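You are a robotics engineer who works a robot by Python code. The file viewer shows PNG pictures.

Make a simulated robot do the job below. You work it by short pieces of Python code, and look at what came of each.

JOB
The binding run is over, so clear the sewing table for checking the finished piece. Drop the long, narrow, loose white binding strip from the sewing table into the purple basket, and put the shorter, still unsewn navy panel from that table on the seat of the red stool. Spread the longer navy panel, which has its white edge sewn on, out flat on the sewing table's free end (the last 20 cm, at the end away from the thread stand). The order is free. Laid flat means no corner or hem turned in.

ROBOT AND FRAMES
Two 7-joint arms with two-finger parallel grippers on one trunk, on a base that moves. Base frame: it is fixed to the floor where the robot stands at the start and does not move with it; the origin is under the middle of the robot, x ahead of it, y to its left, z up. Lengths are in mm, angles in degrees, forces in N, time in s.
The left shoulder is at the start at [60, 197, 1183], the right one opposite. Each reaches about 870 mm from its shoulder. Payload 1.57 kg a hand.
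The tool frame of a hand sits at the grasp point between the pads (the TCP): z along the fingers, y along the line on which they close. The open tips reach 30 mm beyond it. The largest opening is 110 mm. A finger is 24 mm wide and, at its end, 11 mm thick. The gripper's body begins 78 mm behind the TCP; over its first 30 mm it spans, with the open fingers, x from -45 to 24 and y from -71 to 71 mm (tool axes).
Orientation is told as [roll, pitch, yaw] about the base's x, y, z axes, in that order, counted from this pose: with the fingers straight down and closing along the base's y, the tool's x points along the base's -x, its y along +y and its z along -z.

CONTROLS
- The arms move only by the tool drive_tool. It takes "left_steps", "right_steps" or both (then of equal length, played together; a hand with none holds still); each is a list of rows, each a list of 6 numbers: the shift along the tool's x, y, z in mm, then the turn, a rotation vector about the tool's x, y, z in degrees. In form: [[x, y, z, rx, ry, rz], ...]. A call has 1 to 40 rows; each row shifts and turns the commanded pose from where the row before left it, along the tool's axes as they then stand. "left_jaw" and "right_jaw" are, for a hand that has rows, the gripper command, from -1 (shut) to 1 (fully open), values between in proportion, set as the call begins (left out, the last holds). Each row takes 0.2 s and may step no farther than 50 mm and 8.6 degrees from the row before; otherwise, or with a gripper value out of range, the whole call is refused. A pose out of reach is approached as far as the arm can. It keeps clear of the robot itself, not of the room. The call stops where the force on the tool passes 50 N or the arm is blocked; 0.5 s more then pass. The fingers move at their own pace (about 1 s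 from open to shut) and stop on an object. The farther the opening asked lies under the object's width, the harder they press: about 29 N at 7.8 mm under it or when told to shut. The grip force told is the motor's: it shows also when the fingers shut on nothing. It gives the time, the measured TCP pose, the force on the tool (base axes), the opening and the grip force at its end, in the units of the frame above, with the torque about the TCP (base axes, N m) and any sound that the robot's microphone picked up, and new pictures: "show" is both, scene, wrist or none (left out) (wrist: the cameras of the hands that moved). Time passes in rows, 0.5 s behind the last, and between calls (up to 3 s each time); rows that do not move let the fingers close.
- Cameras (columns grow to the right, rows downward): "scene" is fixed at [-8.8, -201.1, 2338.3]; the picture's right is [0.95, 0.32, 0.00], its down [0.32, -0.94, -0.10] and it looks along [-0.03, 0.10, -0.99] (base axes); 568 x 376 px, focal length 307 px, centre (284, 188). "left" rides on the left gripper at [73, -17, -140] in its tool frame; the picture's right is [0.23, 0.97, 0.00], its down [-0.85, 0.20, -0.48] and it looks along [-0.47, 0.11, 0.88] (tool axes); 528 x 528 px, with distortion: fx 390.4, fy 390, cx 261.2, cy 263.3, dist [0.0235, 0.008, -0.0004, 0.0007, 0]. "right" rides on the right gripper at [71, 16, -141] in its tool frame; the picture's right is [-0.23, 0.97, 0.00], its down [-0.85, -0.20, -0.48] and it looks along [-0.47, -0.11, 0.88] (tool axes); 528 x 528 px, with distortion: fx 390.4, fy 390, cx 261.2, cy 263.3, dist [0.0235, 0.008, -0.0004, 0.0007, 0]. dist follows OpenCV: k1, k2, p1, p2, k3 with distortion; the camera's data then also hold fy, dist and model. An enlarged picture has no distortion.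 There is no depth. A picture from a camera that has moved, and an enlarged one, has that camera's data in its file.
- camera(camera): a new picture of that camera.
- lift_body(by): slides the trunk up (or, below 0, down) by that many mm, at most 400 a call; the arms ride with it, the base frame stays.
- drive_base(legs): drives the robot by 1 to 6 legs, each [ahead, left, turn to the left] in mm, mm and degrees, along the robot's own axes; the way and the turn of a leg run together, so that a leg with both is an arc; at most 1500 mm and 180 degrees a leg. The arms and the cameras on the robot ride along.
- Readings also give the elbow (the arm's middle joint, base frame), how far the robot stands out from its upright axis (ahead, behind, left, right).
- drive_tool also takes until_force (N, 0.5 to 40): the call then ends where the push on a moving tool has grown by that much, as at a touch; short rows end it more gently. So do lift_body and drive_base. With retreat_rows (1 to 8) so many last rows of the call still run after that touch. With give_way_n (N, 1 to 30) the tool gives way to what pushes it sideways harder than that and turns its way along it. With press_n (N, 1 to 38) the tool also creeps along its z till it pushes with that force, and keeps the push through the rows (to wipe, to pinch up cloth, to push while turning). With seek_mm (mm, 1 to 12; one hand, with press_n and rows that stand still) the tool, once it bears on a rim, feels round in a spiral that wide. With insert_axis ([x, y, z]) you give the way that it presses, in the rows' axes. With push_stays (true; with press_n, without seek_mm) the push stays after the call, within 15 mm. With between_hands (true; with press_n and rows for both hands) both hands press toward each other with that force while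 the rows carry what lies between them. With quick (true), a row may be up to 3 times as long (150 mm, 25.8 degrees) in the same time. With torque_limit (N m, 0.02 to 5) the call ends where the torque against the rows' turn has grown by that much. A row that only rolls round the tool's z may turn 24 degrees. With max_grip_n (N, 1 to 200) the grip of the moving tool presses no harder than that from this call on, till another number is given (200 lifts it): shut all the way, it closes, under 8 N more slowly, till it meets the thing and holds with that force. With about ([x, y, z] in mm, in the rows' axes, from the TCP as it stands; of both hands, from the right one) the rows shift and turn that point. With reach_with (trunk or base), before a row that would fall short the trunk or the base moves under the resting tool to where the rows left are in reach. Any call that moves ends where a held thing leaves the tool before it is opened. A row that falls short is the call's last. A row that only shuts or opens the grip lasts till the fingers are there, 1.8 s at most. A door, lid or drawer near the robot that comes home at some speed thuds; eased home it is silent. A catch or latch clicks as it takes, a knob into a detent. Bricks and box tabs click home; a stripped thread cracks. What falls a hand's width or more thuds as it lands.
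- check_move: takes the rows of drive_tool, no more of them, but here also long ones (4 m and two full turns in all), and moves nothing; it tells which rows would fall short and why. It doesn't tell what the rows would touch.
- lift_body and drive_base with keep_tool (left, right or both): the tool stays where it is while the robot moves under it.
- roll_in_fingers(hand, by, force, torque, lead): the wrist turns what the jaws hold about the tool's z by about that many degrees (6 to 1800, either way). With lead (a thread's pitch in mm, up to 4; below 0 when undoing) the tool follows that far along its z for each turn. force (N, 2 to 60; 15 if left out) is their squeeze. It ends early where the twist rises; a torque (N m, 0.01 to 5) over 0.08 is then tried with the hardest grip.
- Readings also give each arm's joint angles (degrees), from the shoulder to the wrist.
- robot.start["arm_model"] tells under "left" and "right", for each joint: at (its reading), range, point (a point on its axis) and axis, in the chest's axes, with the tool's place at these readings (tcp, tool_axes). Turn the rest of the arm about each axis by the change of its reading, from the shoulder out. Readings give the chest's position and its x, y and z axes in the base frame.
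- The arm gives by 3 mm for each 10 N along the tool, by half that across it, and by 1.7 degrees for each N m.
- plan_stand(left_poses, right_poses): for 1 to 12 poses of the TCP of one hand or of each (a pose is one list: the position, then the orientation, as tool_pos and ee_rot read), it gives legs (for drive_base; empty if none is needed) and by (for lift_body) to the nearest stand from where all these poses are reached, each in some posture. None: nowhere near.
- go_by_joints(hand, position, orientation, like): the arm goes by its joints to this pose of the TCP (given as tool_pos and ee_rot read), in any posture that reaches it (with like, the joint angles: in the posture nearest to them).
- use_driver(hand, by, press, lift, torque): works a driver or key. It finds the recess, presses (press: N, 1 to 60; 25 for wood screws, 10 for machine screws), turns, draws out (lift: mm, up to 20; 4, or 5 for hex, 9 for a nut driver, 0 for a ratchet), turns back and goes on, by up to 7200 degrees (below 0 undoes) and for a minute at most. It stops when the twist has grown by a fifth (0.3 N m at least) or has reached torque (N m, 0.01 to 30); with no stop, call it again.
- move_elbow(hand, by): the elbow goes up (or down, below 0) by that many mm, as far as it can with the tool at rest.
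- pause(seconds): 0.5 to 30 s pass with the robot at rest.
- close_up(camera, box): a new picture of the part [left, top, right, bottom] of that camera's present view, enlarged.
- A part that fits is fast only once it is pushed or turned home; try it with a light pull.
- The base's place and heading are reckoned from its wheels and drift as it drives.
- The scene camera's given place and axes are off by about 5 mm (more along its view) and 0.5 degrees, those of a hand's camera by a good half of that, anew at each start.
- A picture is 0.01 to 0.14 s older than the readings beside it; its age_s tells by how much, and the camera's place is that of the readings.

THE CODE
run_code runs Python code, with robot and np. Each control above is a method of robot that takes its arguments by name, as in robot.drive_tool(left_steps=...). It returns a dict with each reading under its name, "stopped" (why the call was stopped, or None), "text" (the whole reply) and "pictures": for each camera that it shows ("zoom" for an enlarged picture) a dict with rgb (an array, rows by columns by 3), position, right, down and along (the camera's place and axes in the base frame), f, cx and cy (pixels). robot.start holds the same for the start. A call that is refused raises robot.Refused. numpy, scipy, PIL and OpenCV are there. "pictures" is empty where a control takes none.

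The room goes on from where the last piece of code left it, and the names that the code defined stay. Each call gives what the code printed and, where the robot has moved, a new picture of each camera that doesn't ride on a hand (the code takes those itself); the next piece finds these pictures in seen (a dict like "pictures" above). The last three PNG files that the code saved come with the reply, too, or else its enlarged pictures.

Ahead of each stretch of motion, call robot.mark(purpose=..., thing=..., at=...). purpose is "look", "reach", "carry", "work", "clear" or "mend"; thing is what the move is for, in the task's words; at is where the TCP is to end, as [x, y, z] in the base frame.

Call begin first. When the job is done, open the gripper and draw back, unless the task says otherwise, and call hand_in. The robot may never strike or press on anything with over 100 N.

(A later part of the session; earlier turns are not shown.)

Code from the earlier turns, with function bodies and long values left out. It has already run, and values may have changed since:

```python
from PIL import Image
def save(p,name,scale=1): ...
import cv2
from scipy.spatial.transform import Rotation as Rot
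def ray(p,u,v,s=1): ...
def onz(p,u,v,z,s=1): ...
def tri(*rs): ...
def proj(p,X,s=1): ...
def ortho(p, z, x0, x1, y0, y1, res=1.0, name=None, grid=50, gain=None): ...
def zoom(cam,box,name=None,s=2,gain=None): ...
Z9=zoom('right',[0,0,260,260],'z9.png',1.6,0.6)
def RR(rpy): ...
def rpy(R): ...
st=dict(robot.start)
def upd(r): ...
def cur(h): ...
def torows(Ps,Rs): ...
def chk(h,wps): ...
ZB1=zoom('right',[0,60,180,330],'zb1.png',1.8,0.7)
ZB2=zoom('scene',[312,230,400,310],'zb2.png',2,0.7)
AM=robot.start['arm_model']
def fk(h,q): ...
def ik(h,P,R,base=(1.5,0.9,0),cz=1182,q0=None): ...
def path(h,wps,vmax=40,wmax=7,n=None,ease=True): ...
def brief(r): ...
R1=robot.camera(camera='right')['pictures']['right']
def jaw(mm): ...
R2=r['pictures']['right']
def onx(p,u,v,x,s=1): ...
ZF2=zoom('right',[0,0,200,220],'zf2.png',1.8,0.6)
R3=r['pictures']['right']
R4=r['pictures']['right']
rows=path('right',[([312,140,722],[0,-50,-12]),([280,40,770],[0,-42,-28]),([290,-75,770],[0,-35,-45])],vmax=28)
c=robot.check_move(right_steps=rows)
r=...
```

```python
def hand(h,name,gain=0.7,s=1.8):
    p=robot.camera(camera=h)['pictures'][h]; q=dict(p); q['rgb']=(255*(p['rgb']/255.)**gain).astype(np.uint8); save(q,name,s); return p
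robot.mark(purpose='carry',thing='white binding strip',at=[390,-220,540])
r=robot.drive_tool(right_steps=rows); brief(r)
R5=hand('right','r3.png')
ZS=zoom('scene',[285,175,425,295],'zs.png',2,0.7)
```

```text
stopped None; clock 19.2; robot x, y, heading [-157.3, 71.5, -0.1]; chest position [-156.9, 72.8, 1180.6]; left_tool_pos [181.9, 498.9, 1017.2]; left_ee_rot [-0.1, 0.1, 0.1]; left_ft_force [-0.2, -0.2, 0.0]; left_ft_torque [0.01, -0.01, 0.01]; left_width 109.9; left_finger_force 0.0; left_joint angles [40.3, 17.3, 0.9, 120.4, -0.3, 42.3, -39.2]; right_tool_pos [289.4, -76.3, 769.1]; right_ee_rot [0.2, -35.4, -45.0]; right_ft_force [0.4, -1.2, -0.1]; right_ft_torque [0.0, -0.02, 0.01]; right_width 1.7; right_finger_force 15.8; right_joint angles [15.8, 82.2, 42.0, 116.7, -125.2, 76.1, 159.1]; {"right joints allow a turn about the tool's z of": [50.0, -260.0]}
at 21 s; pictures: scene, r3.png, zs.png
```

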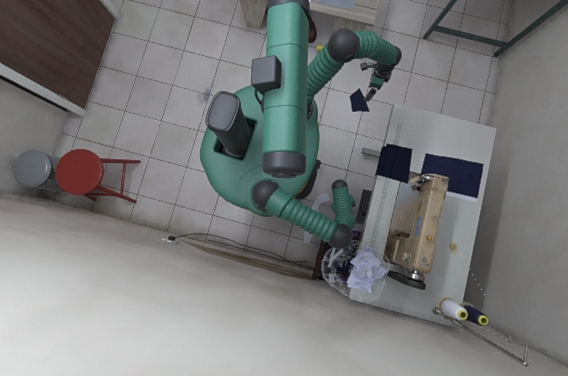

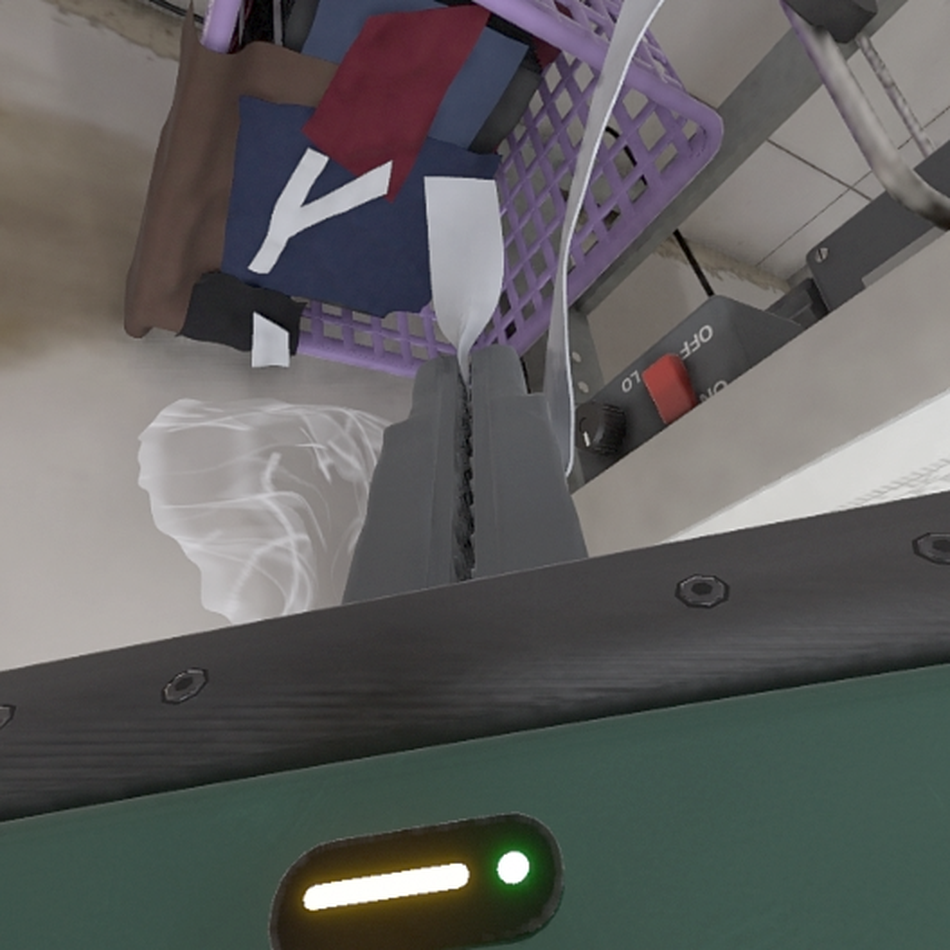

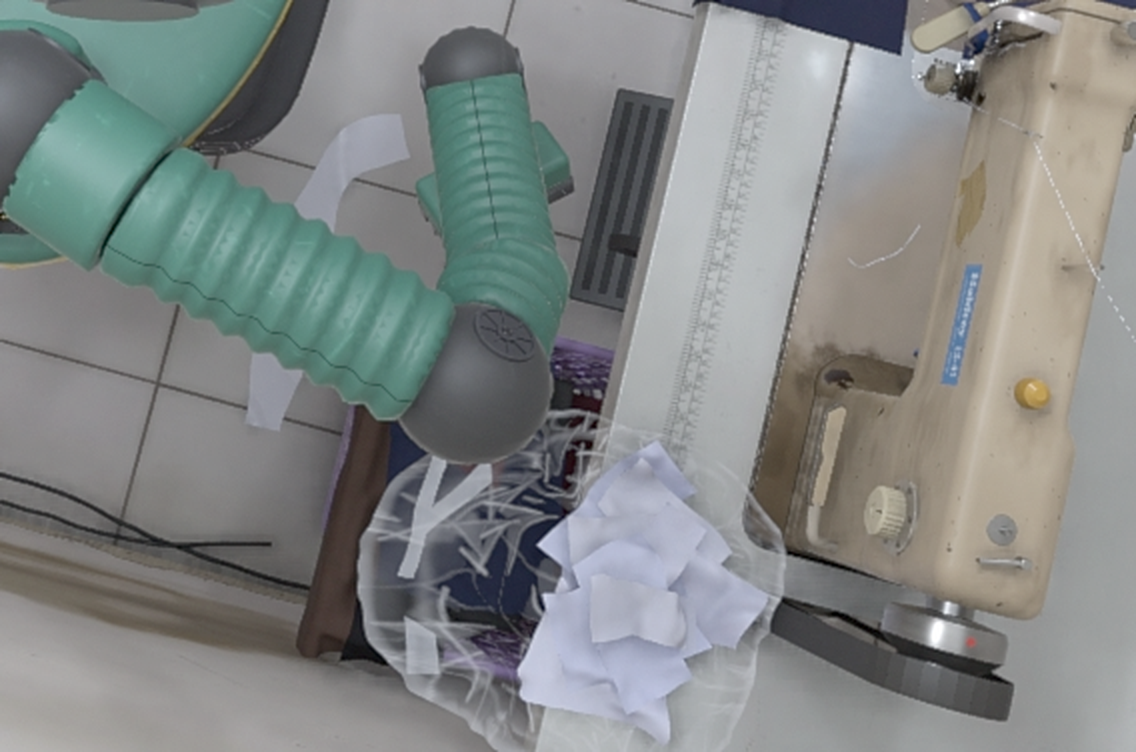

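```python
def inpoly(p,poly,s,P):
    uv=proj(p,P,s); m=np.zeros((4000,4000),np.uint8); cv2.fillPoly(m,[np.array(poly,np.int32)+1500],1)
    u=np.clip(uv[:,0]+1500,0,3999).astype(int);v=np.clip(uv[:,1]+1500,0,3999).astype(int);return m[v,u]>0
G=np.stack(np.meshgrid(np.arange(200,560,8),np.arange(-500,-120,8),np.arange(480,860,8),indexing='ij'),-1).reshape(-1,3).astype(float)
m=inpoly(ZB2,[(245,330),(255,280),(290,210),(370,150),(470,112),(560,95),(620,112),(780,170),(880,290),(880,380),(820,560),(700,685),(500,635),(320,515),(255,440)],2,G)
m&=inpoly(ZB1,[(-400,100),(0,70),(70,65),(130,95),(230,185),(330,290),(370,400),(430,600),(500,900),(-400,1100)],1.8,G)
m&=inpoly(R5,[(140,435),(175,400),(260,398),(380,415),(560,470),(900,900),(300,1100),(205,605),(195,560),(150,510)],1.8,G)
m&=inpoly(R1,[(-300,340),(0,338),(45,345),(90,385),(130,425),(200,520),(260,700),(-300,800)],1.6,G)
BAG=G[m]
for z in range(560,800,24):
    b=BAG[BAG[:,2]==z]
    if len(b): print(z,b.min(0)[:2],b.max(0)[:2],[ (x,b[b[:,0]==x][:,1].max()) for x in (280,304,328,352,376,400) if (b[:,0]==x).any()])
print('switch corner',tri(ray(R5,718,297,1.8),ray(ZF2,100,655,1.8)),'red',tri(ray(R5,668,390,1.8),ray(R1,274,474,1.6)),'knob',tri(ray(R5,598,430,1.8),ray(R1,233,479,1.6)))
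print('far corner',tri(ray(R5,718,120,1.8),ray(ZF2,320,250,1.8)),'navy far',tri(ray(R5,502,155,1.8),ray(Z9,537,545,1.6)), 'red',tri(ray(R5,390,203,1.8),ray(Z9,385,485,1.6)))
print(st['right_elbow'])
ZR=zoom('right',[60,0,420,260],'zr.png',1.8,0.6)
```

```text
560 [ 296. -492.] [ 552. -356.] [(304, np.float64(-388.0)), (328, np.float64(-372.0)), (352, np.float64(-364.0)), (376, np.float64(-364.0)), (400, np.float64(-356.0))]
584 [ 280. -484.] [ 552. -324.] [(280, np.float64(-380.0)), (304, np.float64(-348.0)), (328, np.float64(-332.0)), (352, np.float64(-332.0)), (376, np.float64(-324.0)), (400, np.float64(-324.0))]
608 [ 272. -484.] [ 552. -292.] [(280, np.float64(-316.0)), (304, np.float64(-308.0)), (328, np.float64(-300.0)), (352, np.float64(-292.0)), (376, np.float64(-292.0)), (400, np.float64(-292.0))]
632 [ 272. -484.] [ 552. -260.] [(280, np.float64(-292.0)), (304, np.float64(-276.0)), (328, np.float64(-268.0)), (352, np.float64(-260.0)), (376, np.float64(-260.0)), (400, np.float64(-260.0))]
656 [ 272. -476.] [ 552. -228.] [(280, np.float64(-276.0)), (304, np.float64(-260.0)), (328, np.float64(-252.0)), (352, np.float64(-244.0)), (376, np.float64(-236.0)), (400, np.float64(-228.0))]
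680 [ 272. -468.] [ 552. -212.] [(280, np.float64(-268.0)), (304, np.float64(-236.0)), (328, np.float64(-228.0)), (352, np.float64(-220.0)), (376, np.float64(-220.0)), (400, np.float64(-212.0))]
704 [ 280. -468.] [ 552. -204.] [(280, np.float64(-260.0)), (304, np.float64(-236.0)), (328, np.float64(-220.0)), (352, np.float64(-204.0)), (376, np.float64(-204.0)), (400, np.float64(-204.0))]
728 [ 280. -468.] [ 552. -188.] [(280, np.float64(-252.0)), (304, np.float64(-228.0)), (328, np.float64(-212.0)), (352, np.float64(-196.0)), (376, np.float64(-188.0)), (400, np.float64(-196.0))]
752 [ 280. -460.] [ 552. -188.] [(280, np.float64(-244.0)), (304, np.float64(-228.0)), (328, np.float64(-212.0)), (352, np.float64(-196.0)), (376, np.float64(-188.0)), (400, np.float64(-188.0))]
776 [ 288. -452.] [ 544. -188.] [(304, np.float64(-220.0)), (328, np.float64(-204.0)), (352, np.float64(-196.0)), (376, np.float64(-188.0)), (400, np.float64(-188.0))]
switch corner (array([420.5, -75.9, 668.3]), [1.4, 1.4]) red (array([ 417.3, -108.1,  694.4]), [1.6, 1.6]) knob (array([ 415.9, -146.5,  691.6]), [1.4, 1.4])
far corner (array([540.7, -93.9, 468. ]), [2.8, 2.8]) navy far (array([ 461.8, -208.9,  417. ]), [0.7, 0.7]) red (array([ 409.3, -279.6,  421.4]), [0.4, 0.4])
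[209.5, -186.8, 1197.3]
at 24 s; pictures: zr.png
```

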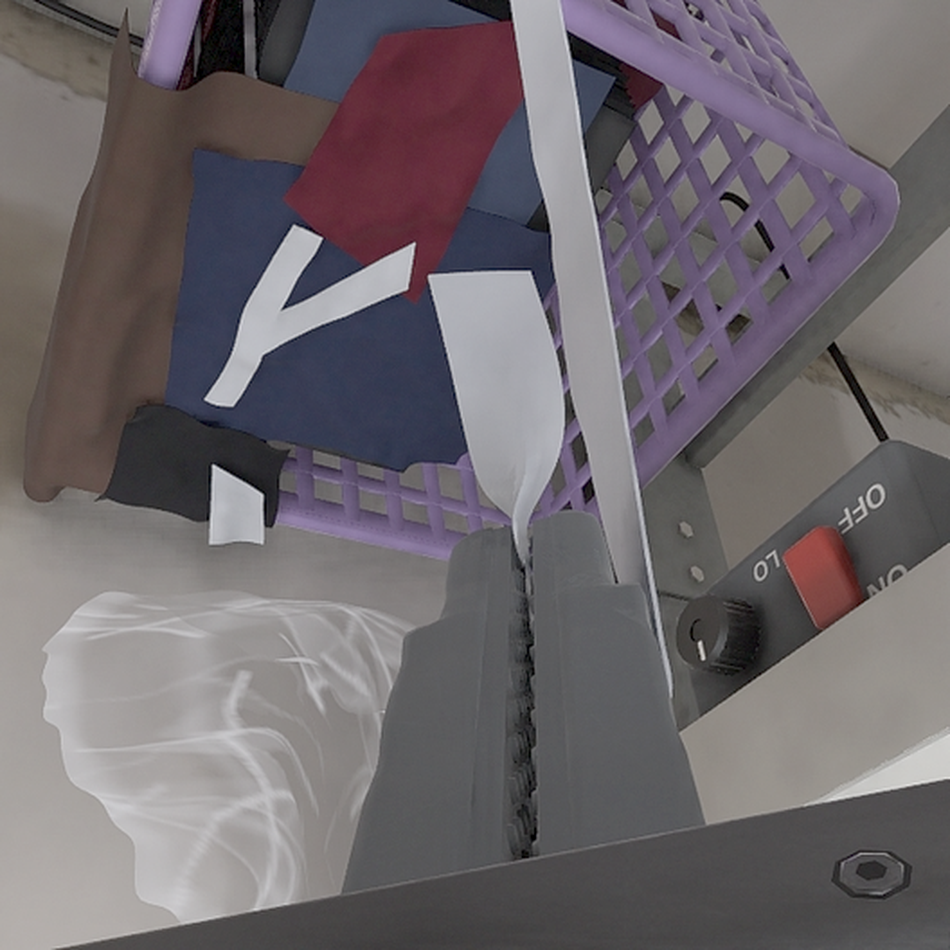

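```python
from scipy.spatial import cKDTree
def boxpts(x,y,z,n=6): return np.stack(np.meshgrid(np.linspace(*x,n),np.linspace(*y,n),np.linspace(*z,n)),-1).reshape(-1,3)
def handpts(h,op=10):
    cy=16 if h=='right' else -17
    return np.r_[boxpts((-12,12),(-op/2-14,op/2+14),(-78,30)),boxpts((-25,25),(-72,72),(-140,-78)),boxpts((-48,-20),(-25,25),(-130,-78)),boxpts((45,100),(cy-28,cy+28),(-175,-125)),boxpts((-45,45),(-45,45),(-290,-140))]
OB={'bag':BAG,'switch':boxpts((405,490),(-175,-70),(665,722),15),'edge':np.array([[387-0.064*y,y,z] for y in range(-400,600,8) for z in (721,740,760)]),'knee':boxpts((410,510),(-25,0),(465,565),12),
    'rim':np.array([[255+t*310,-135+t*33,460] for t in np.linspace(0,1,50)]+[[250+t*30,-135-t*320,460] for t in np.linspace(0,1,50)])}
def play(h,rows):
    p,R=cur(h);out=[]
    for w in rows:
        p=p+R.apply(w[:3]);R=R*Rot.from_rotvec(w[3:],degrees=True);out.append((p,R))
    return out
def clear(h,rows,op=10):
    P=np.concatenate([p+R.apply(handpts(h,op)) for p,R in play(h,rows)])
    return {k:round(float(cKDTree(v).query(P)[0].min())) for k,v in OB.items()}
for wps in ([([305,-180,705],[0,-35,-50]),([325,-212,620],[0,-35,-50]),([375,-240,525],[0,-33,-50])],
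            [([305,-180,705],[0,-35,-50]),([325,-212,620],[0,-33,-50]),([365,-232,520],[0,-28,-50])],
            [([305,-180,705],[0,-35,-60]),([330,-212,620],[0,-35,-60]),([365,-245,530],[0,-33,-60])]):
    rows=path('right',wps,vmax=22);print(len(rows),clear('right',rows),robot.check_move(right_steps=rows)['text'])
ims=[robot.camera(camera='right')['pictures']['right']['rgb'][:300,150:450] for i in range(4)]
Image.fromarray(np.hstack(ims)).save('sw.png')
```

```text
17 {'bag': 2, 'switch': 14, 'edge': 34, 'knee': 118, 'rim': 105} right hand would fall short: row 17 (row 17: the arm would meet the robot's body; short by 9.0 mm and 0.0 degrees; the last pose is in reach with the trunk moved by -50.0 mm; with reach_with the robot looks for a place from which the rows are in reach)
17 {'bag': 2, 'switch': 16, 'edge': 33, 'knee': 117, 'rim': 95} right hand would fall short: row 16 (row 16: the arm would meet the robot's body; short by 8.0 mm and 0.0 degrees; the last pose is in reach with the trunk moved by -50.0 mm; with reach_with the robot looks for a place from which the rows are in reach)
17 {'bag': 2, 'switch': 7, 'edge': 21, 'knee': 107, 'rim': 97} right hand would fall short: row 17 (row 17: the arm would meet the robot's body; short by 8.0 mm and 0.0 degrees; the last pose is in reach with the trunk moved by -50.0 mm; with reach_with the robot looks for a place from which the rows are in reach)
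at 26 s; pictures: scene, sw.png
```

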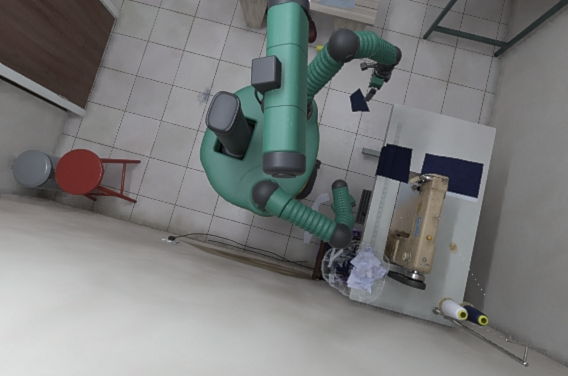

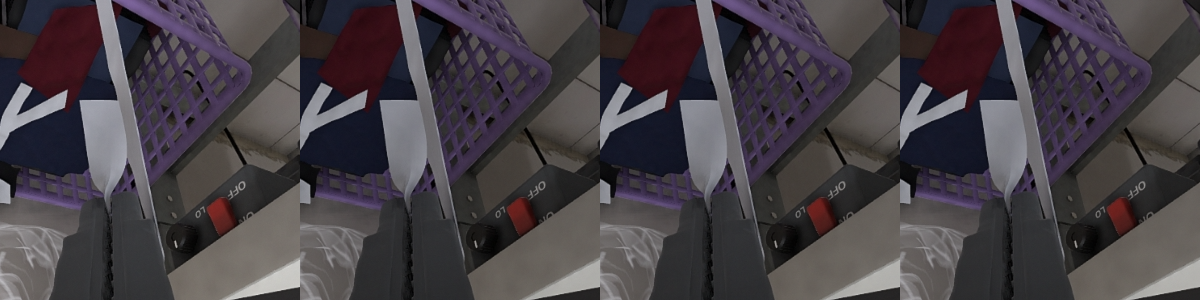

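```python
for pit in (-45,-52,-58):
  for yaw in (-40,-48,-55):
    wps=[([305,-176,700],[0,pit,yaw]),([322,-198,605],[0,pit,yaw]),([372,-232,505],[0,pit+5,yaw])]
    rows=path('right',wps,vmax=22);print(pit,yaw,len(rows),clear('right',rows),robot.check_move(right_steps=rows)['text'][:230])
```

```text
-45 -40 18 {'bag': 15, 'switch': 52, 'edge': 62, 'knee': 112, 'rim': 77} right hand would fall short: row 15, 17, 18 (row 15: the arm would meet the robot's body; short by 11.0 mm and 0.0 degrees; the last pose is in reach with the trunk moved by -50.0 mm; with reach_with the robot looks for a place fr
-45 -48 18 {'bag': 16, 'switch': 44, 'edge': 52, 'knee': 101, 'rim': 77} right hand would fall short: row 15, 17, 18 (row 15: the arm would meet the robot's body; short by 22.0 mm and 1.0 degrees; the last pose is in reach with the trunk moved by -50.0 mm; with reach_with the robot looks for a place fr
-45 -55 18 {'bag': 16, 'switch': 34, 'edge': 44, 'knee': 92, 'rim': 80} right hand would fall short: row 15, 16, 17, 18 (row 15: the arm would meet the robot's body; short by 10.0 mm and 0.0 degrees; the last pose is in reach with the trunk moved by -100.0 mm; with reach_with the robot looks for a pla
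-52 -40 18 {'bag': 13, 'switch': 62, 'edge': 63, 'knee': 111, 'rim': 57} right hand would fall short: row 14, 15, 16, 17, 18 (row 14: the arm would meet the robot's body; short by 17.0 mm and 1.0 degrees; the last pose is in reach with the trunk moved by -50.0 mm; with reach_with the robot looks for a 
-52 -48 18 {'bag': 15, 'switch': 53, 'edge': 58, 'knee': 97, 'rim': 59} right hand would fall short: row 14, 15, 16, 17, 18 (row 14: the arm would meet the robot's body; short by 19.0 mm and 1.0 degrees; the last pose is in reach with the trunk moved by -100.0 mm; with reach_with the robot looks for a
-52 -55 18 {'bag': 15, 'switch': 44, 'edge': 49, 'knee': 85, 'rim': 62} right hand would fall short: row 13, 15, 16, 17, 18 (row 13: the arm would meet the robot's body; short by 9.0 mm and 0.0 degrees; the last pose is in reach with the trunk moved by -100.0 mm; with reach_with the robot looks for a 
-58 -40 18 {'bag': 13, 'switch': 61, 'edge': 62, 'knee': 111, 'rim': 41} right hand would fall short: row 13, 14, 15, 16, 17, 18 (row 13: the arm would meet the robot's body; short by 18.0 mm and 1.0 degrees; the last pose is in reach with the trunk moved by -100.0 mm; with reach_with the robot looks f
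-58 -48 18 {'bag': 14, 'switch': 60, 'edge': 63, 'knee': 95, 'rim': 43} right hand would fall short: row 12, 13, 14, 15, 16, 17, 18 (row 12: the arm would meet the robot's body; short by 6.0 mm and 0.0 degrees; the last pose is in reach with the trunk moved by -100.0 mm; with reach_with the robot look
-58 -55 18 {'bag': 14, 'switch': 50, 'edge': 53, 'knee': 81, 'rim': 48} right hand would fall short: row 12, 13, 14, 15, 16, 17, 18 (row 12: the arm would meet the robot's body; short by 9.0 mm and 0.0 degrees; the last pose is in reach with the trunk moved by -100.0 mm; with reach_with the robot look
at 26 s; pictures: scene
```

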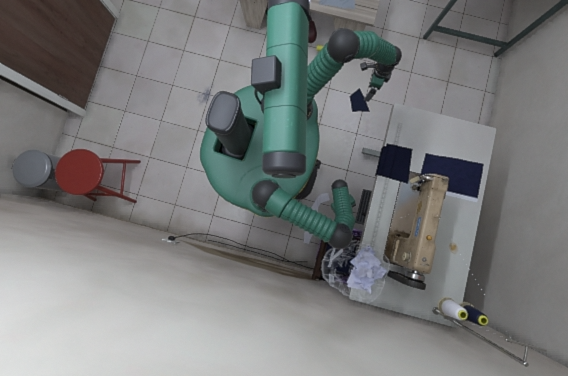

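```python
rows=path('right',[([296,-150,722],[0,-43,-45]),([300,-182,692],[0,-46,-45])],vmax=16);print(len(rows),clear('right',rows))
robot.mark(purpose='carry',thing='white binding strip',at=[372,-232,505])
r=robot.drive_tool(right_steps=rows); brief(r)
ZS=zoom('scene',[285,175,425,295],'zs.png',2,0.7)
R6=hand('right','r3.png')
L6=hand('left','l3.png')
```

```text
11 {'bag': 15, 'switch': 72, 'edge': 68, 'knee': 197, 'rim': 206}
stopped None; clock 28.8; robot x, y, heading [-157.3, 71.5, -0.1]; chest position [-156.9, 72.6, 1180.6]; left_tool_pos [181.9, 498.6, 1017.2]; left_ee_rot [-0.1, 0.1, 0.0]; left_ft_force [1.1, 0.0, -0.4]; left_ft_torque [0.02, 0.03, 0.03]; left_width 109.9; left_finger_force 0.0; left_joint angles [40.3, 17.3, 0.9, 120.4, -0.4, 42.2, -39.1]; right_tool_pos [300.0, -179.8, 691.0]; right_ee_rot [0.0, -45.4, -44.9]; right_ft_force [-0.3, -0.3, 0.1]; right_ft_torque [-0.02, -0.01, 0.0]; right_width 1.7; right_finger_force 15.6; right_joint angles [18.5, 92.7, 26.3, 107.3, -143.2, 76.0, 166.5]; {"right joints allow a turn about the tool's z of": [30.0, -160.0]}
at 31 s; pictures: scene, zs.png, r3.png, l3.png
```

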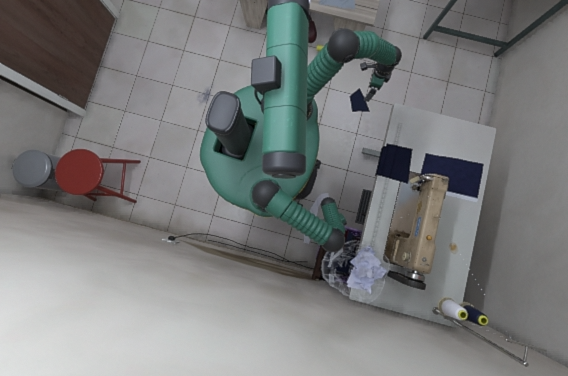

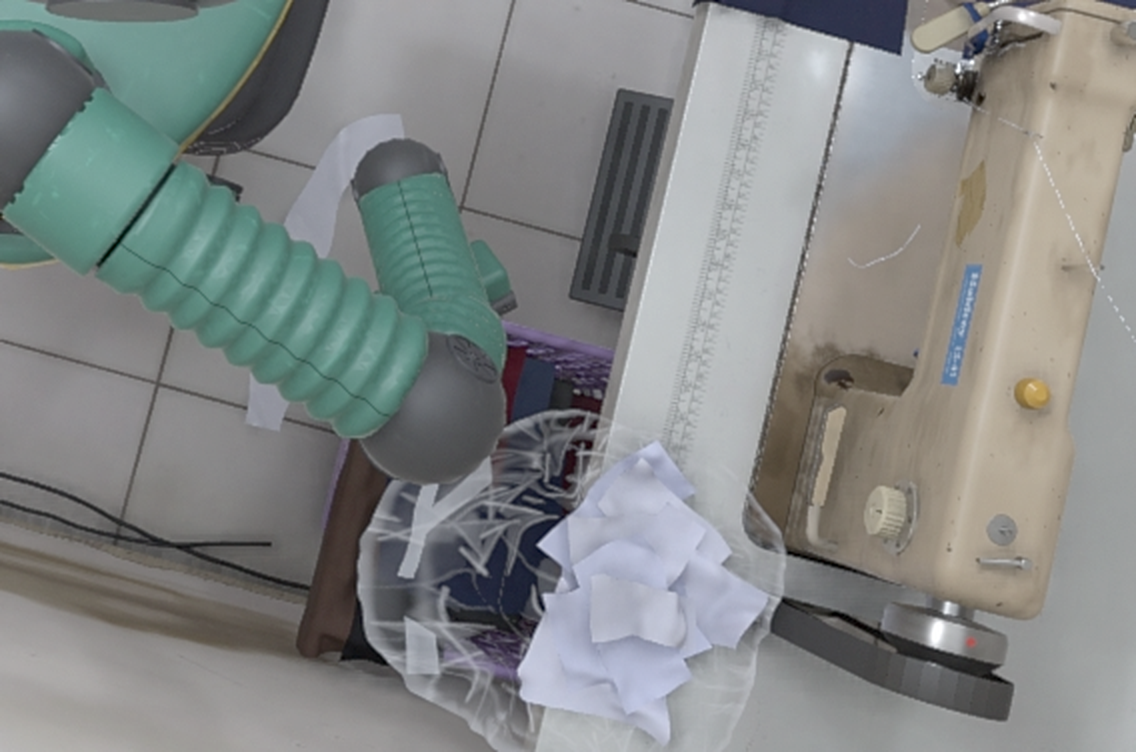

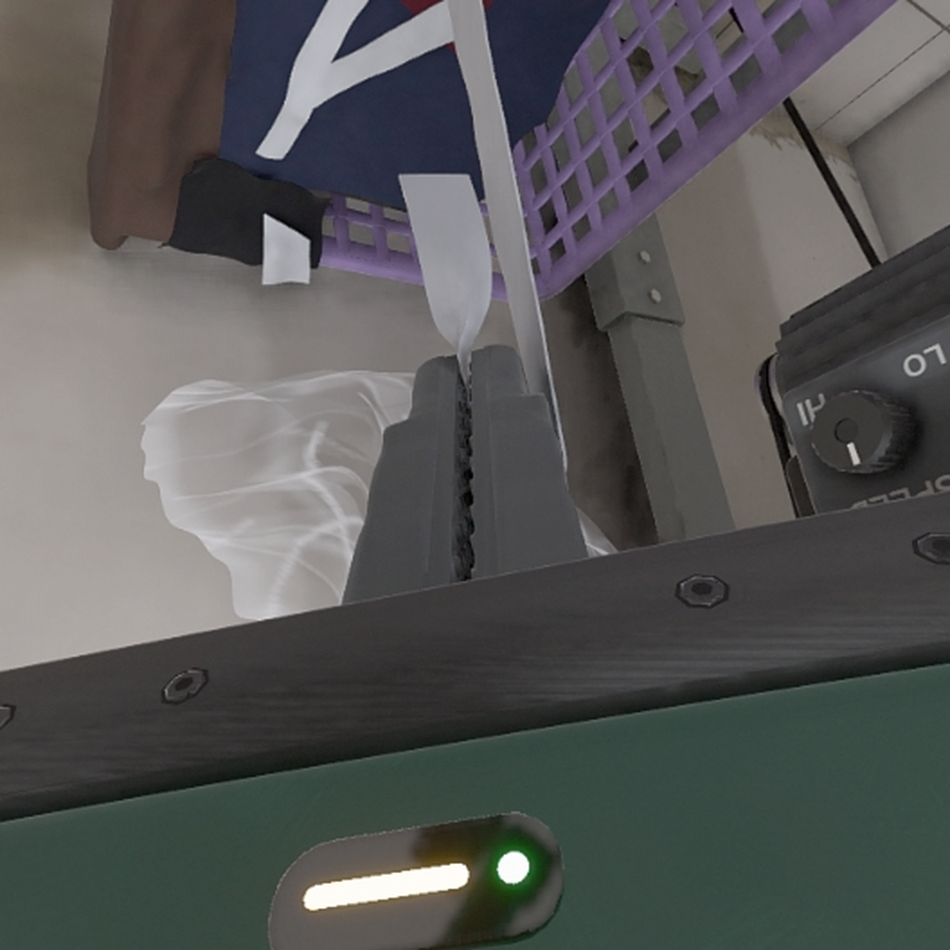

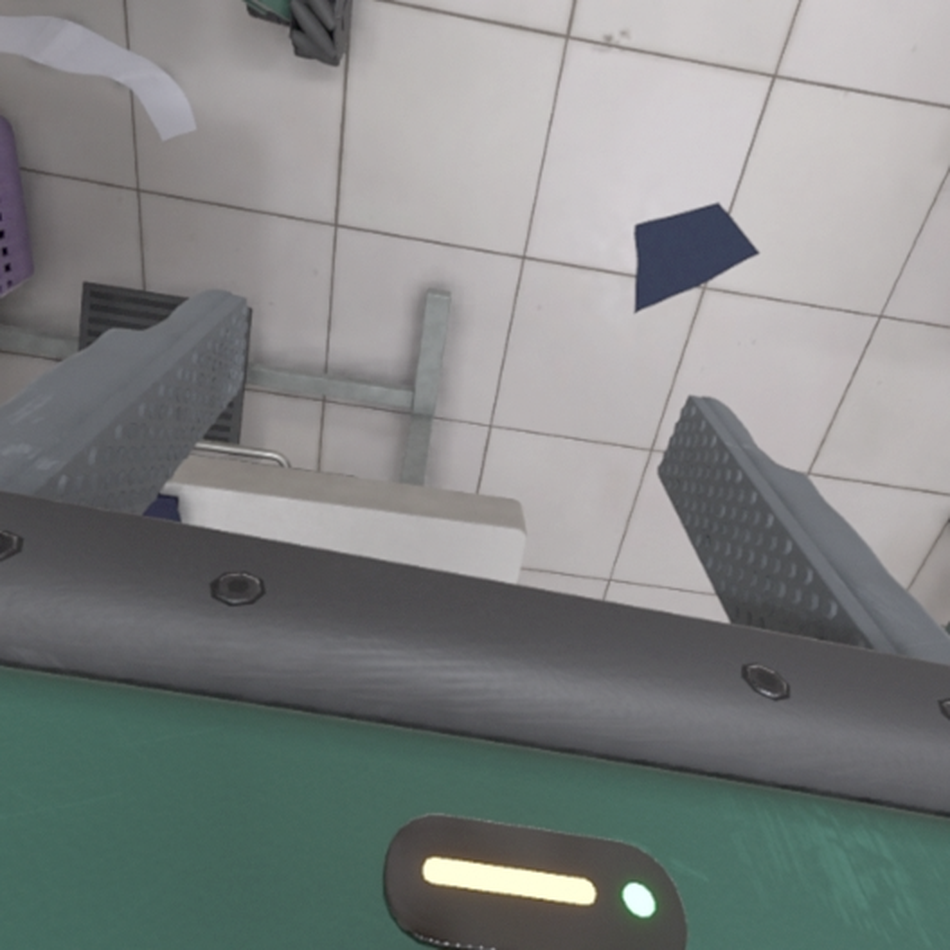

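```python
p,R=cur('right'); n=np.array([.707,-.707,0])
for uv in ((465,0),(505,200),(535,370)):
    o,d=ray(R6,*uv,1.8); print(o+d*((p-o)@n)/(d@n))
r=robot.lift_body(by=-70); brief(r)
rows=path('right',[([335,-212,560],[0,-45,-45]),([380,-248,505],[0,-40,-45])],vmax=18);c=robot.check_move(right_steps=rows)['text'];print(len(rows),clear('right',rows),c)
if c.startswith('every'):
    r=robot.drive_tool(right_steps=rows); brief(r)
ZS=zoom('scene',[285,195,405,295],'zs.png',2,0.7)
R7=hand('right','r3.png')
```

```text
[ 314.3 -165.5  562.7]
[ 314.1 -165.7  627.2]
[ 313.3 -166.5  673.6]
stopped None; clock 32.2; robot x, y, heading [-157.2, 71.5, -0.1]; chest position [-155.9, 71.4, 1110.6]; left_tool_pos [180.7, 499.0, 947.1]; left_ee_rot [-0.1, 0.1, 0.0]; left_ft_force [-0.5, 0.1, 0.3]; left_ft_torque [0.02, 0.0, -0.03]; left_width 109.9; left_finger_force 0.1; left_joint angles [40.2, 17.4, 0.7, 120.5, -0.2, 42.1, -39.3]; right_tool_pos [299.7, -180.1, 621.5]; right_ee_rot [-0.1, -45.4, -45.0]; right_ft_force [0.1, 0.4, -0.4]; right_ft_torque [0.0, -0.05, 0.0]; right_width 1.7; right_finger_force 15.4; right_joint angles [18.9, 93.0, 26.5, 107.2, -143.5, 76.3, 166.2]; {}
11 {'bag': 19, 'switch': 40, 'edge': 61, 'knee': 114, 'rim': 77} every row is in reach
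stopped None; clock 35.4; robot x, y, heading [-157.3, 71.5, -0.1]; chest position [-155.7, 71.2, 1110.6]; left_tool_pos [180.9, 498.8, 946.7]; left_ee_rot [-0.1, 0.1, 0.0]; left_ft_force [0.0, 0.0, -0.4]; left_ft_torque [0.02, 0.0, 0.0]; left_width 109.9; left_finger_force 0.0; left_joint angles [40.2, 17.5, 0.7, 120.5, -0.2, 42.0, -39.3]; right_tool_pos [380.0, -247.9, 504.7]; right_ee_rot [0.4, -40.4, -45.2]; right_ft_force [0.5, 0.7, 0.1]; right_ft_torque [0.0, -0.03, 0.04]; right_width 1.7; right_finger_force 15.4; right_joint angles [19.8, 108.7, 21.5, 67.1, -142.7, 47.5, 152.7]; {"right joints allow a turn about the tool's z of": [40.0, -180.0]}
at 35 s; pictures: scene, zs.png, r3.png
```

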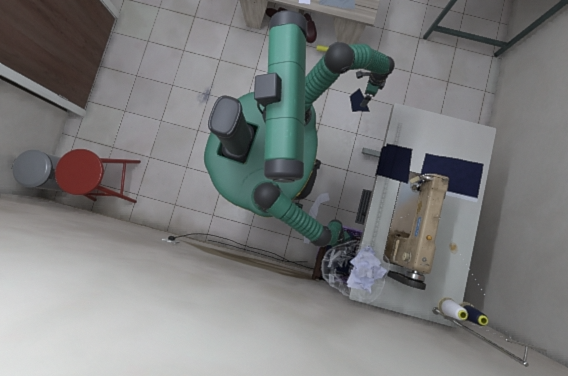

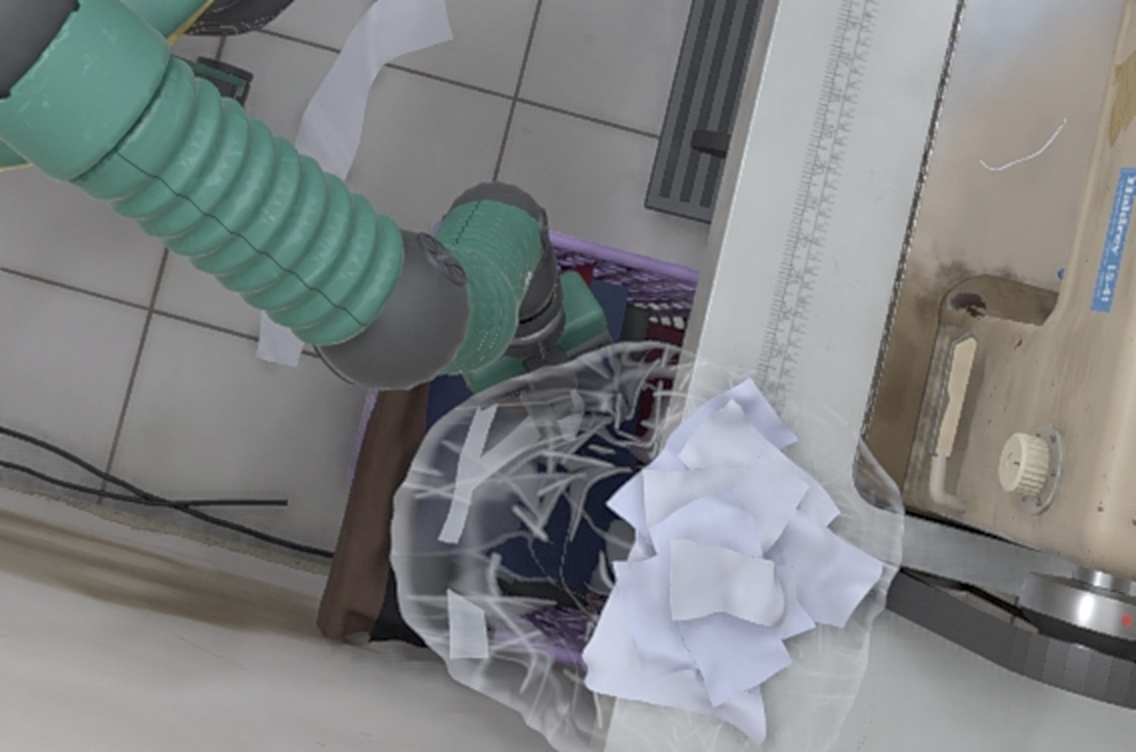

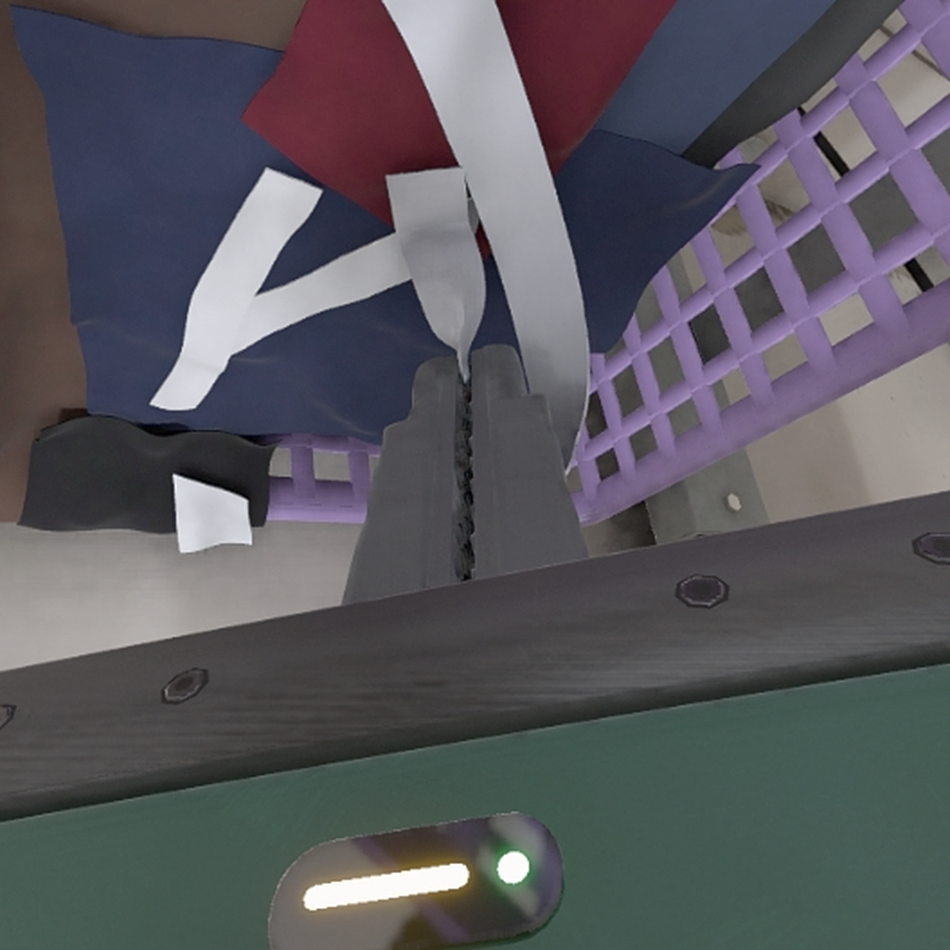

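```python
robot.mark(purpose='clear',thing='white binding strip',at=[325,-195,560])
rows=[[0]*6]*3+path('right',[([325,-195,560],[0,-38,-45])],vmax=22); print(clear('right',rows,60))
r=robot.drive_tool(right_steps=rows,right_jaw=jaw(60)); brief(r)
ZS=zoom('scene',[285,195,405,295],'zs.png',2,0.7)
R8=hand('right','r3.png')
```

```text
{'bag': 20, 'switch': 42, 'edge': 63, 'knee': 112, 'rim': 75}
stopped None; clock 38.3; robot x, y, heading [-157.3, 71.5, -0.1]; chest position [-155.8, 71.3, 1110.6]; left_tool_pos [180.9, 498.9, 946.7]; left_ee_rot [-0.1, 0.1, 0.0]; left_ft_force [0.5, -0.4, 0.4]; left_ft_torque [0.0, -0.01, -0.02]; left_width 109.9; left_finger_force 0.1; left_joint angles [40.1, 17.5, 0.7, 120.5, -0.2, 42.0, -39.3]; right_tool_pos [324.3, -194.5, 561.9]; right_ee_rot [0.1, -37.9, -44.8]; right_ft_force [0.6, -0.4, -0.3]; right_ft_torque [-0.02, 0.02, 0.0]; right_width 60.2; right_finger_force 0.2; right_joint angles [20.3, 97.9, 24.3, 93.0, -143.0, 59.7, 159.8]; {"right joints allow a turn about the tool's z of": [40.0, -160.0]}
at 38 s; pictures: scene, zs.png, r3.png
```

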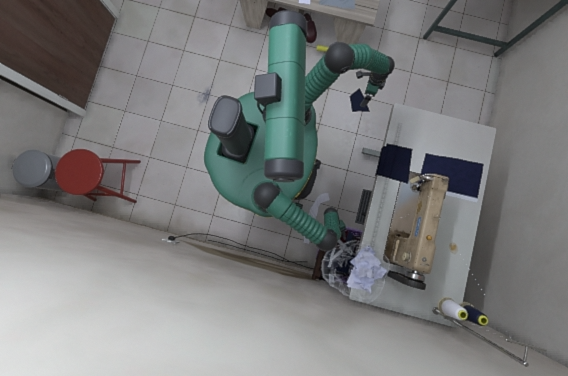

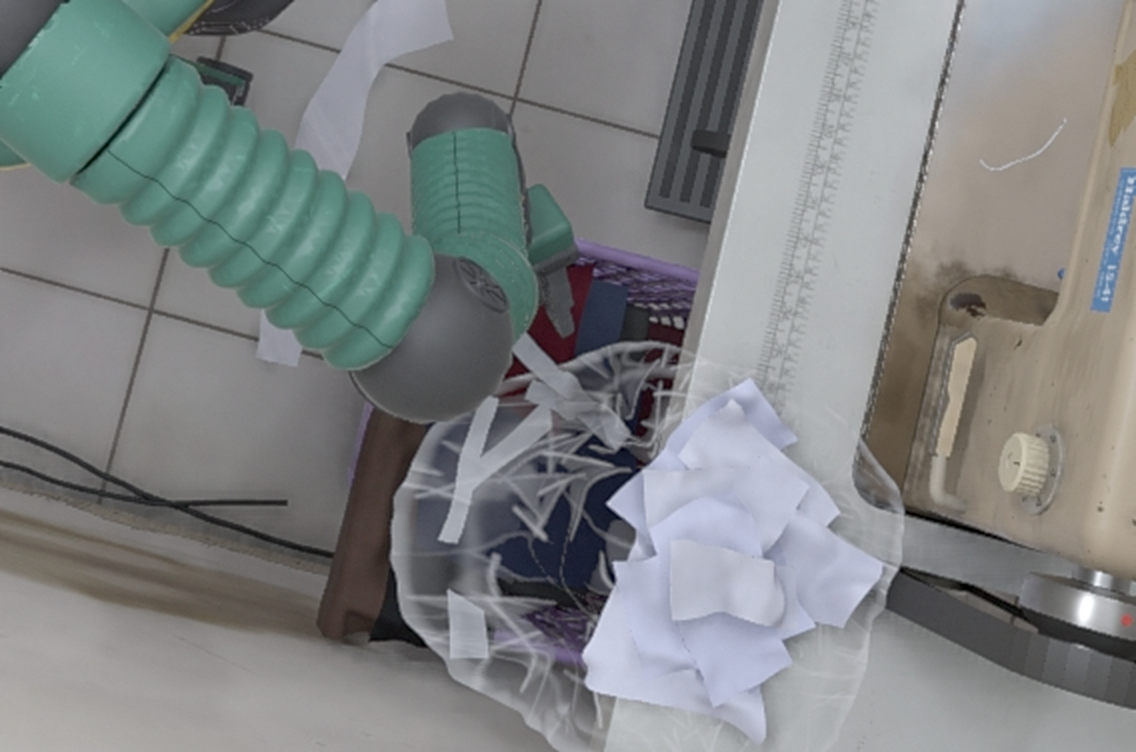

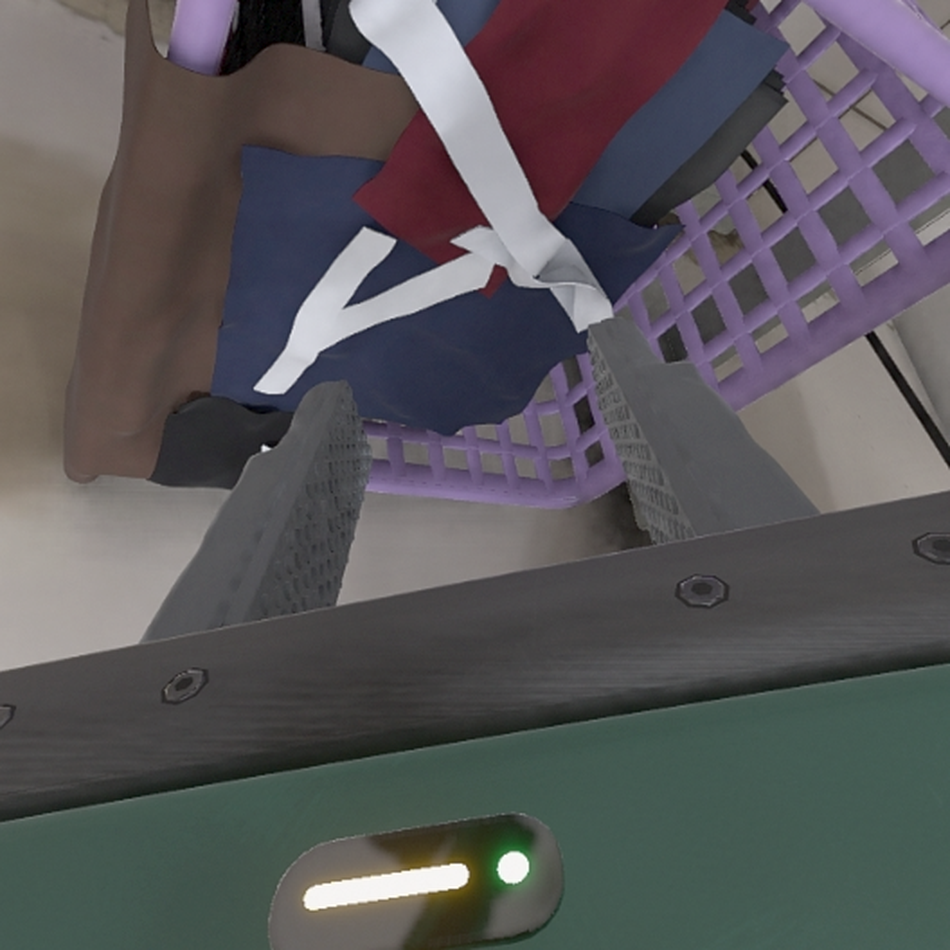

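```python
B=(35,345,-35)
for y in (360,470,580):
    print('L',ik('left',[735,y,790],RR([0,0,-85]),B,1110))
for yaw in (-85,95):
    print('R',yaw,ik('right',[415,270,790],RR([0,0,yaw]),B,1110), ik('right',[415,270,790],RR([0,0,yaw]),B,1110,q0=AM['right']['at']))
rows=path('right',[([280,-125,635],[0,-36,-45]),([230,10,790],[0,-18,-47]),([212,150,900],[0,0,-50])],vmax=40)
print(len(rows),clear('right',rows,60),robot.check_move(right_steps=rows)['text'])
print(chk('right',[([280,-125,635],[0,-36,-45]),([230,10,790],[0,-18,-47]),([212,150,900],[0,0,-50]),([200,230,790],[0,0,-50]),([180,180,980],[0,0,-50])])['text'])
```

```text
L (array([ 28.2,  65.3,   8.8,  66.6, -10.6,  49. , -67.4]), 0.0, array([ 488.6,  431.1, 1209.8]), array([ 735.,  360., 1033.]))
L (array([ 40.3,  63.4,   9.5,  71. , -11.7,  46.7, -78. ]), 0.0, array([ 487.1,  493.3, 1220. ]), array([ 735.,  470., 1033.]))
L (array([ 51.6,  65.3,   9.5,  66.9, -11.5,  48.9, -89.9]), 0.0, array([ 480.6,  550.9, 1210.2]), array([ 735.,  580., 1033.]))
R -85 (array([ -3.6,  88.7,  75.6,  95.6, -89.9,  75.6, 149. ]), 0.0, array([ 251.5,   16.1, 1109.8]), array([ 415. ,  269.8, 1033. ])) (array([-58.2,  52.6, -10.7,  95.6,  15.6,  33.4,  88.5]), 0.0, array([ 216.9,  248.1, 1272.4]), array([ 414.9,  269.8, 1033. ]))
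R 95 (array([ -3.6,  88.7,  75.6,  95.6, -90. ,  75.6, -31. ]), 0.1, array([ 251.5,   16.2, 1109.7]), array([ 414.9,  270. , 1033. ])) (array([-31.4,  55.4,  25.4,  95.6, -35.6,  37.4, -53.8]), 0.0, array([ 242.5,  146.8, 1261.2]), array([ 414.9,  270. , 1033. ]))
15 {'bag': 44, 'switch': 59, 'edge': 74, 'knee': 121, 'rim': 87} every row is in reach
every row is in reach
at 38 s; pictures: scene
```

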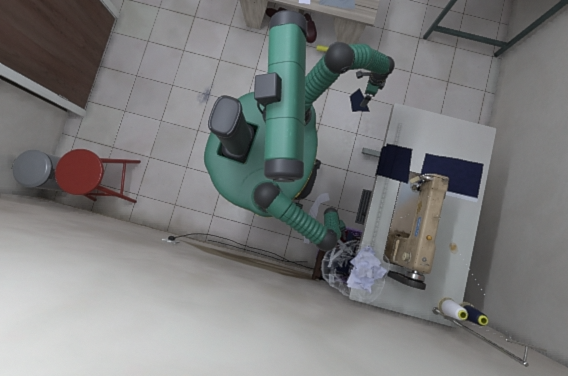

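```python
robot.mark(purpose='clear',thing='white binding strip',at=[212,150,900])
r=robot.drive_tool(right_steps=rows); brief(r); print(r['right_elbow'])
zoom('scene',[295,205,395,295],'zs.png',2,0.7)
def leg(to,frm=None):
    x,y,h=frm if frm is not None else st['robot x, y, heading']
    d=Rot.from_euler('z',-h,degrees=True).apply([to[0]-x,to[1]-y,0])[:2]; t=np.radians(to[2]-h)
    if abs(t)>1e-3:
        V=np.array([[np.sin(t),-(1-np.cos(t))],[1-np.cos(t),np.sin(t)]])/t; d=np.linalg.solve(V,d)
    return [round(float(d[0]),1),round(float(d[1]),1),round(float(to[2]-h),1)]
if r['stopped'] is None and r['right_tool_pos'][2]>880:
    robot.mark(purpose='reach',thing='longer navy panel',at=[735,365,790])
    l=leg((20,340,-33)); print(l)
    r=robot.drive_base(legs=[l]); brief(r); print(r['right_elbow'],r['left_elbow'])
    L9=hand('left','l3.png'); R9=hand('right','r3.png')
```

```text
stopped None; clock 41.8; robot x, y, heading [-157.3, 71.5, -0.1]; chest position [-156.5, 72.6, 1110.7]; left_tool_pos [181.2, 499.3, 946.7]; left_ee_rot [-0.1, 0.1, 0.0]; left_ft_force [-0.6, 0.0, 0.3]; left_ft_torque [-0.02, -0.01, -0.05]; left_width 109.9; left_finger_force 0.1; left_joint angles [40.0, 17.3, 0.7, 120.5, -0.3, 42.2, -39.2]; right_tool_pos [215.4, 151.1, 901.5]; right_ee_rot [-0.2, -0.1, -50.1]; right_ft_force [0.0, 0.2, -0.1]; right_ft_torque [0.0, 0.01, -0.02]; right_width 60.2; right_finger_force 0.0; right_joint angles [11.9, 70.3, 81.1, 108.6, -73.6, 75.9, 143.2]; {"right joints allow a turn about the tool's z of": [30.0, -310.0]}
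[196.7, -155.2, 1209.1]
[94.8, 312.2, -32.9]
stopped None; clock 44.1; robot x, y, heading [20.6, 331.6, -34.2]; chest position [23.8, 331.3, 1110.5]; left_tool_pos [541.4, 490.8, 948.0]; left_ee_rot [0.1, 0.1, -34.3]; left_ft_force [-0.2, 0.3, -0.5]; left_ft_torque [0.02, 0.0, -0.02]; left_width 109.9; left_finger_force 0.0; left_joint angles [39.8, 16.9, 0.7, 120.8, -0.4, 42.2, -38.8]; right_tool_pos [373.7, 185.8, 900.4]; right_ee_rot [-0.1, 0.1, -84.3]; right_ft_force [0.9, -0.5, 0.3]; right_ft_torque [0.03, -0.02, 0.01]; right_width 60.2; right_finger_force 0.0; right_joint angles [12.5, 70.2, 81.2, 109.2, -73.7, 75.7, 143.2]; {}
[188.3, -55.2, 1213.1] [306.9, 471.4, 1396.6]
at 44 s; pictures: scene, zs.png, l3.png, r3.png
```

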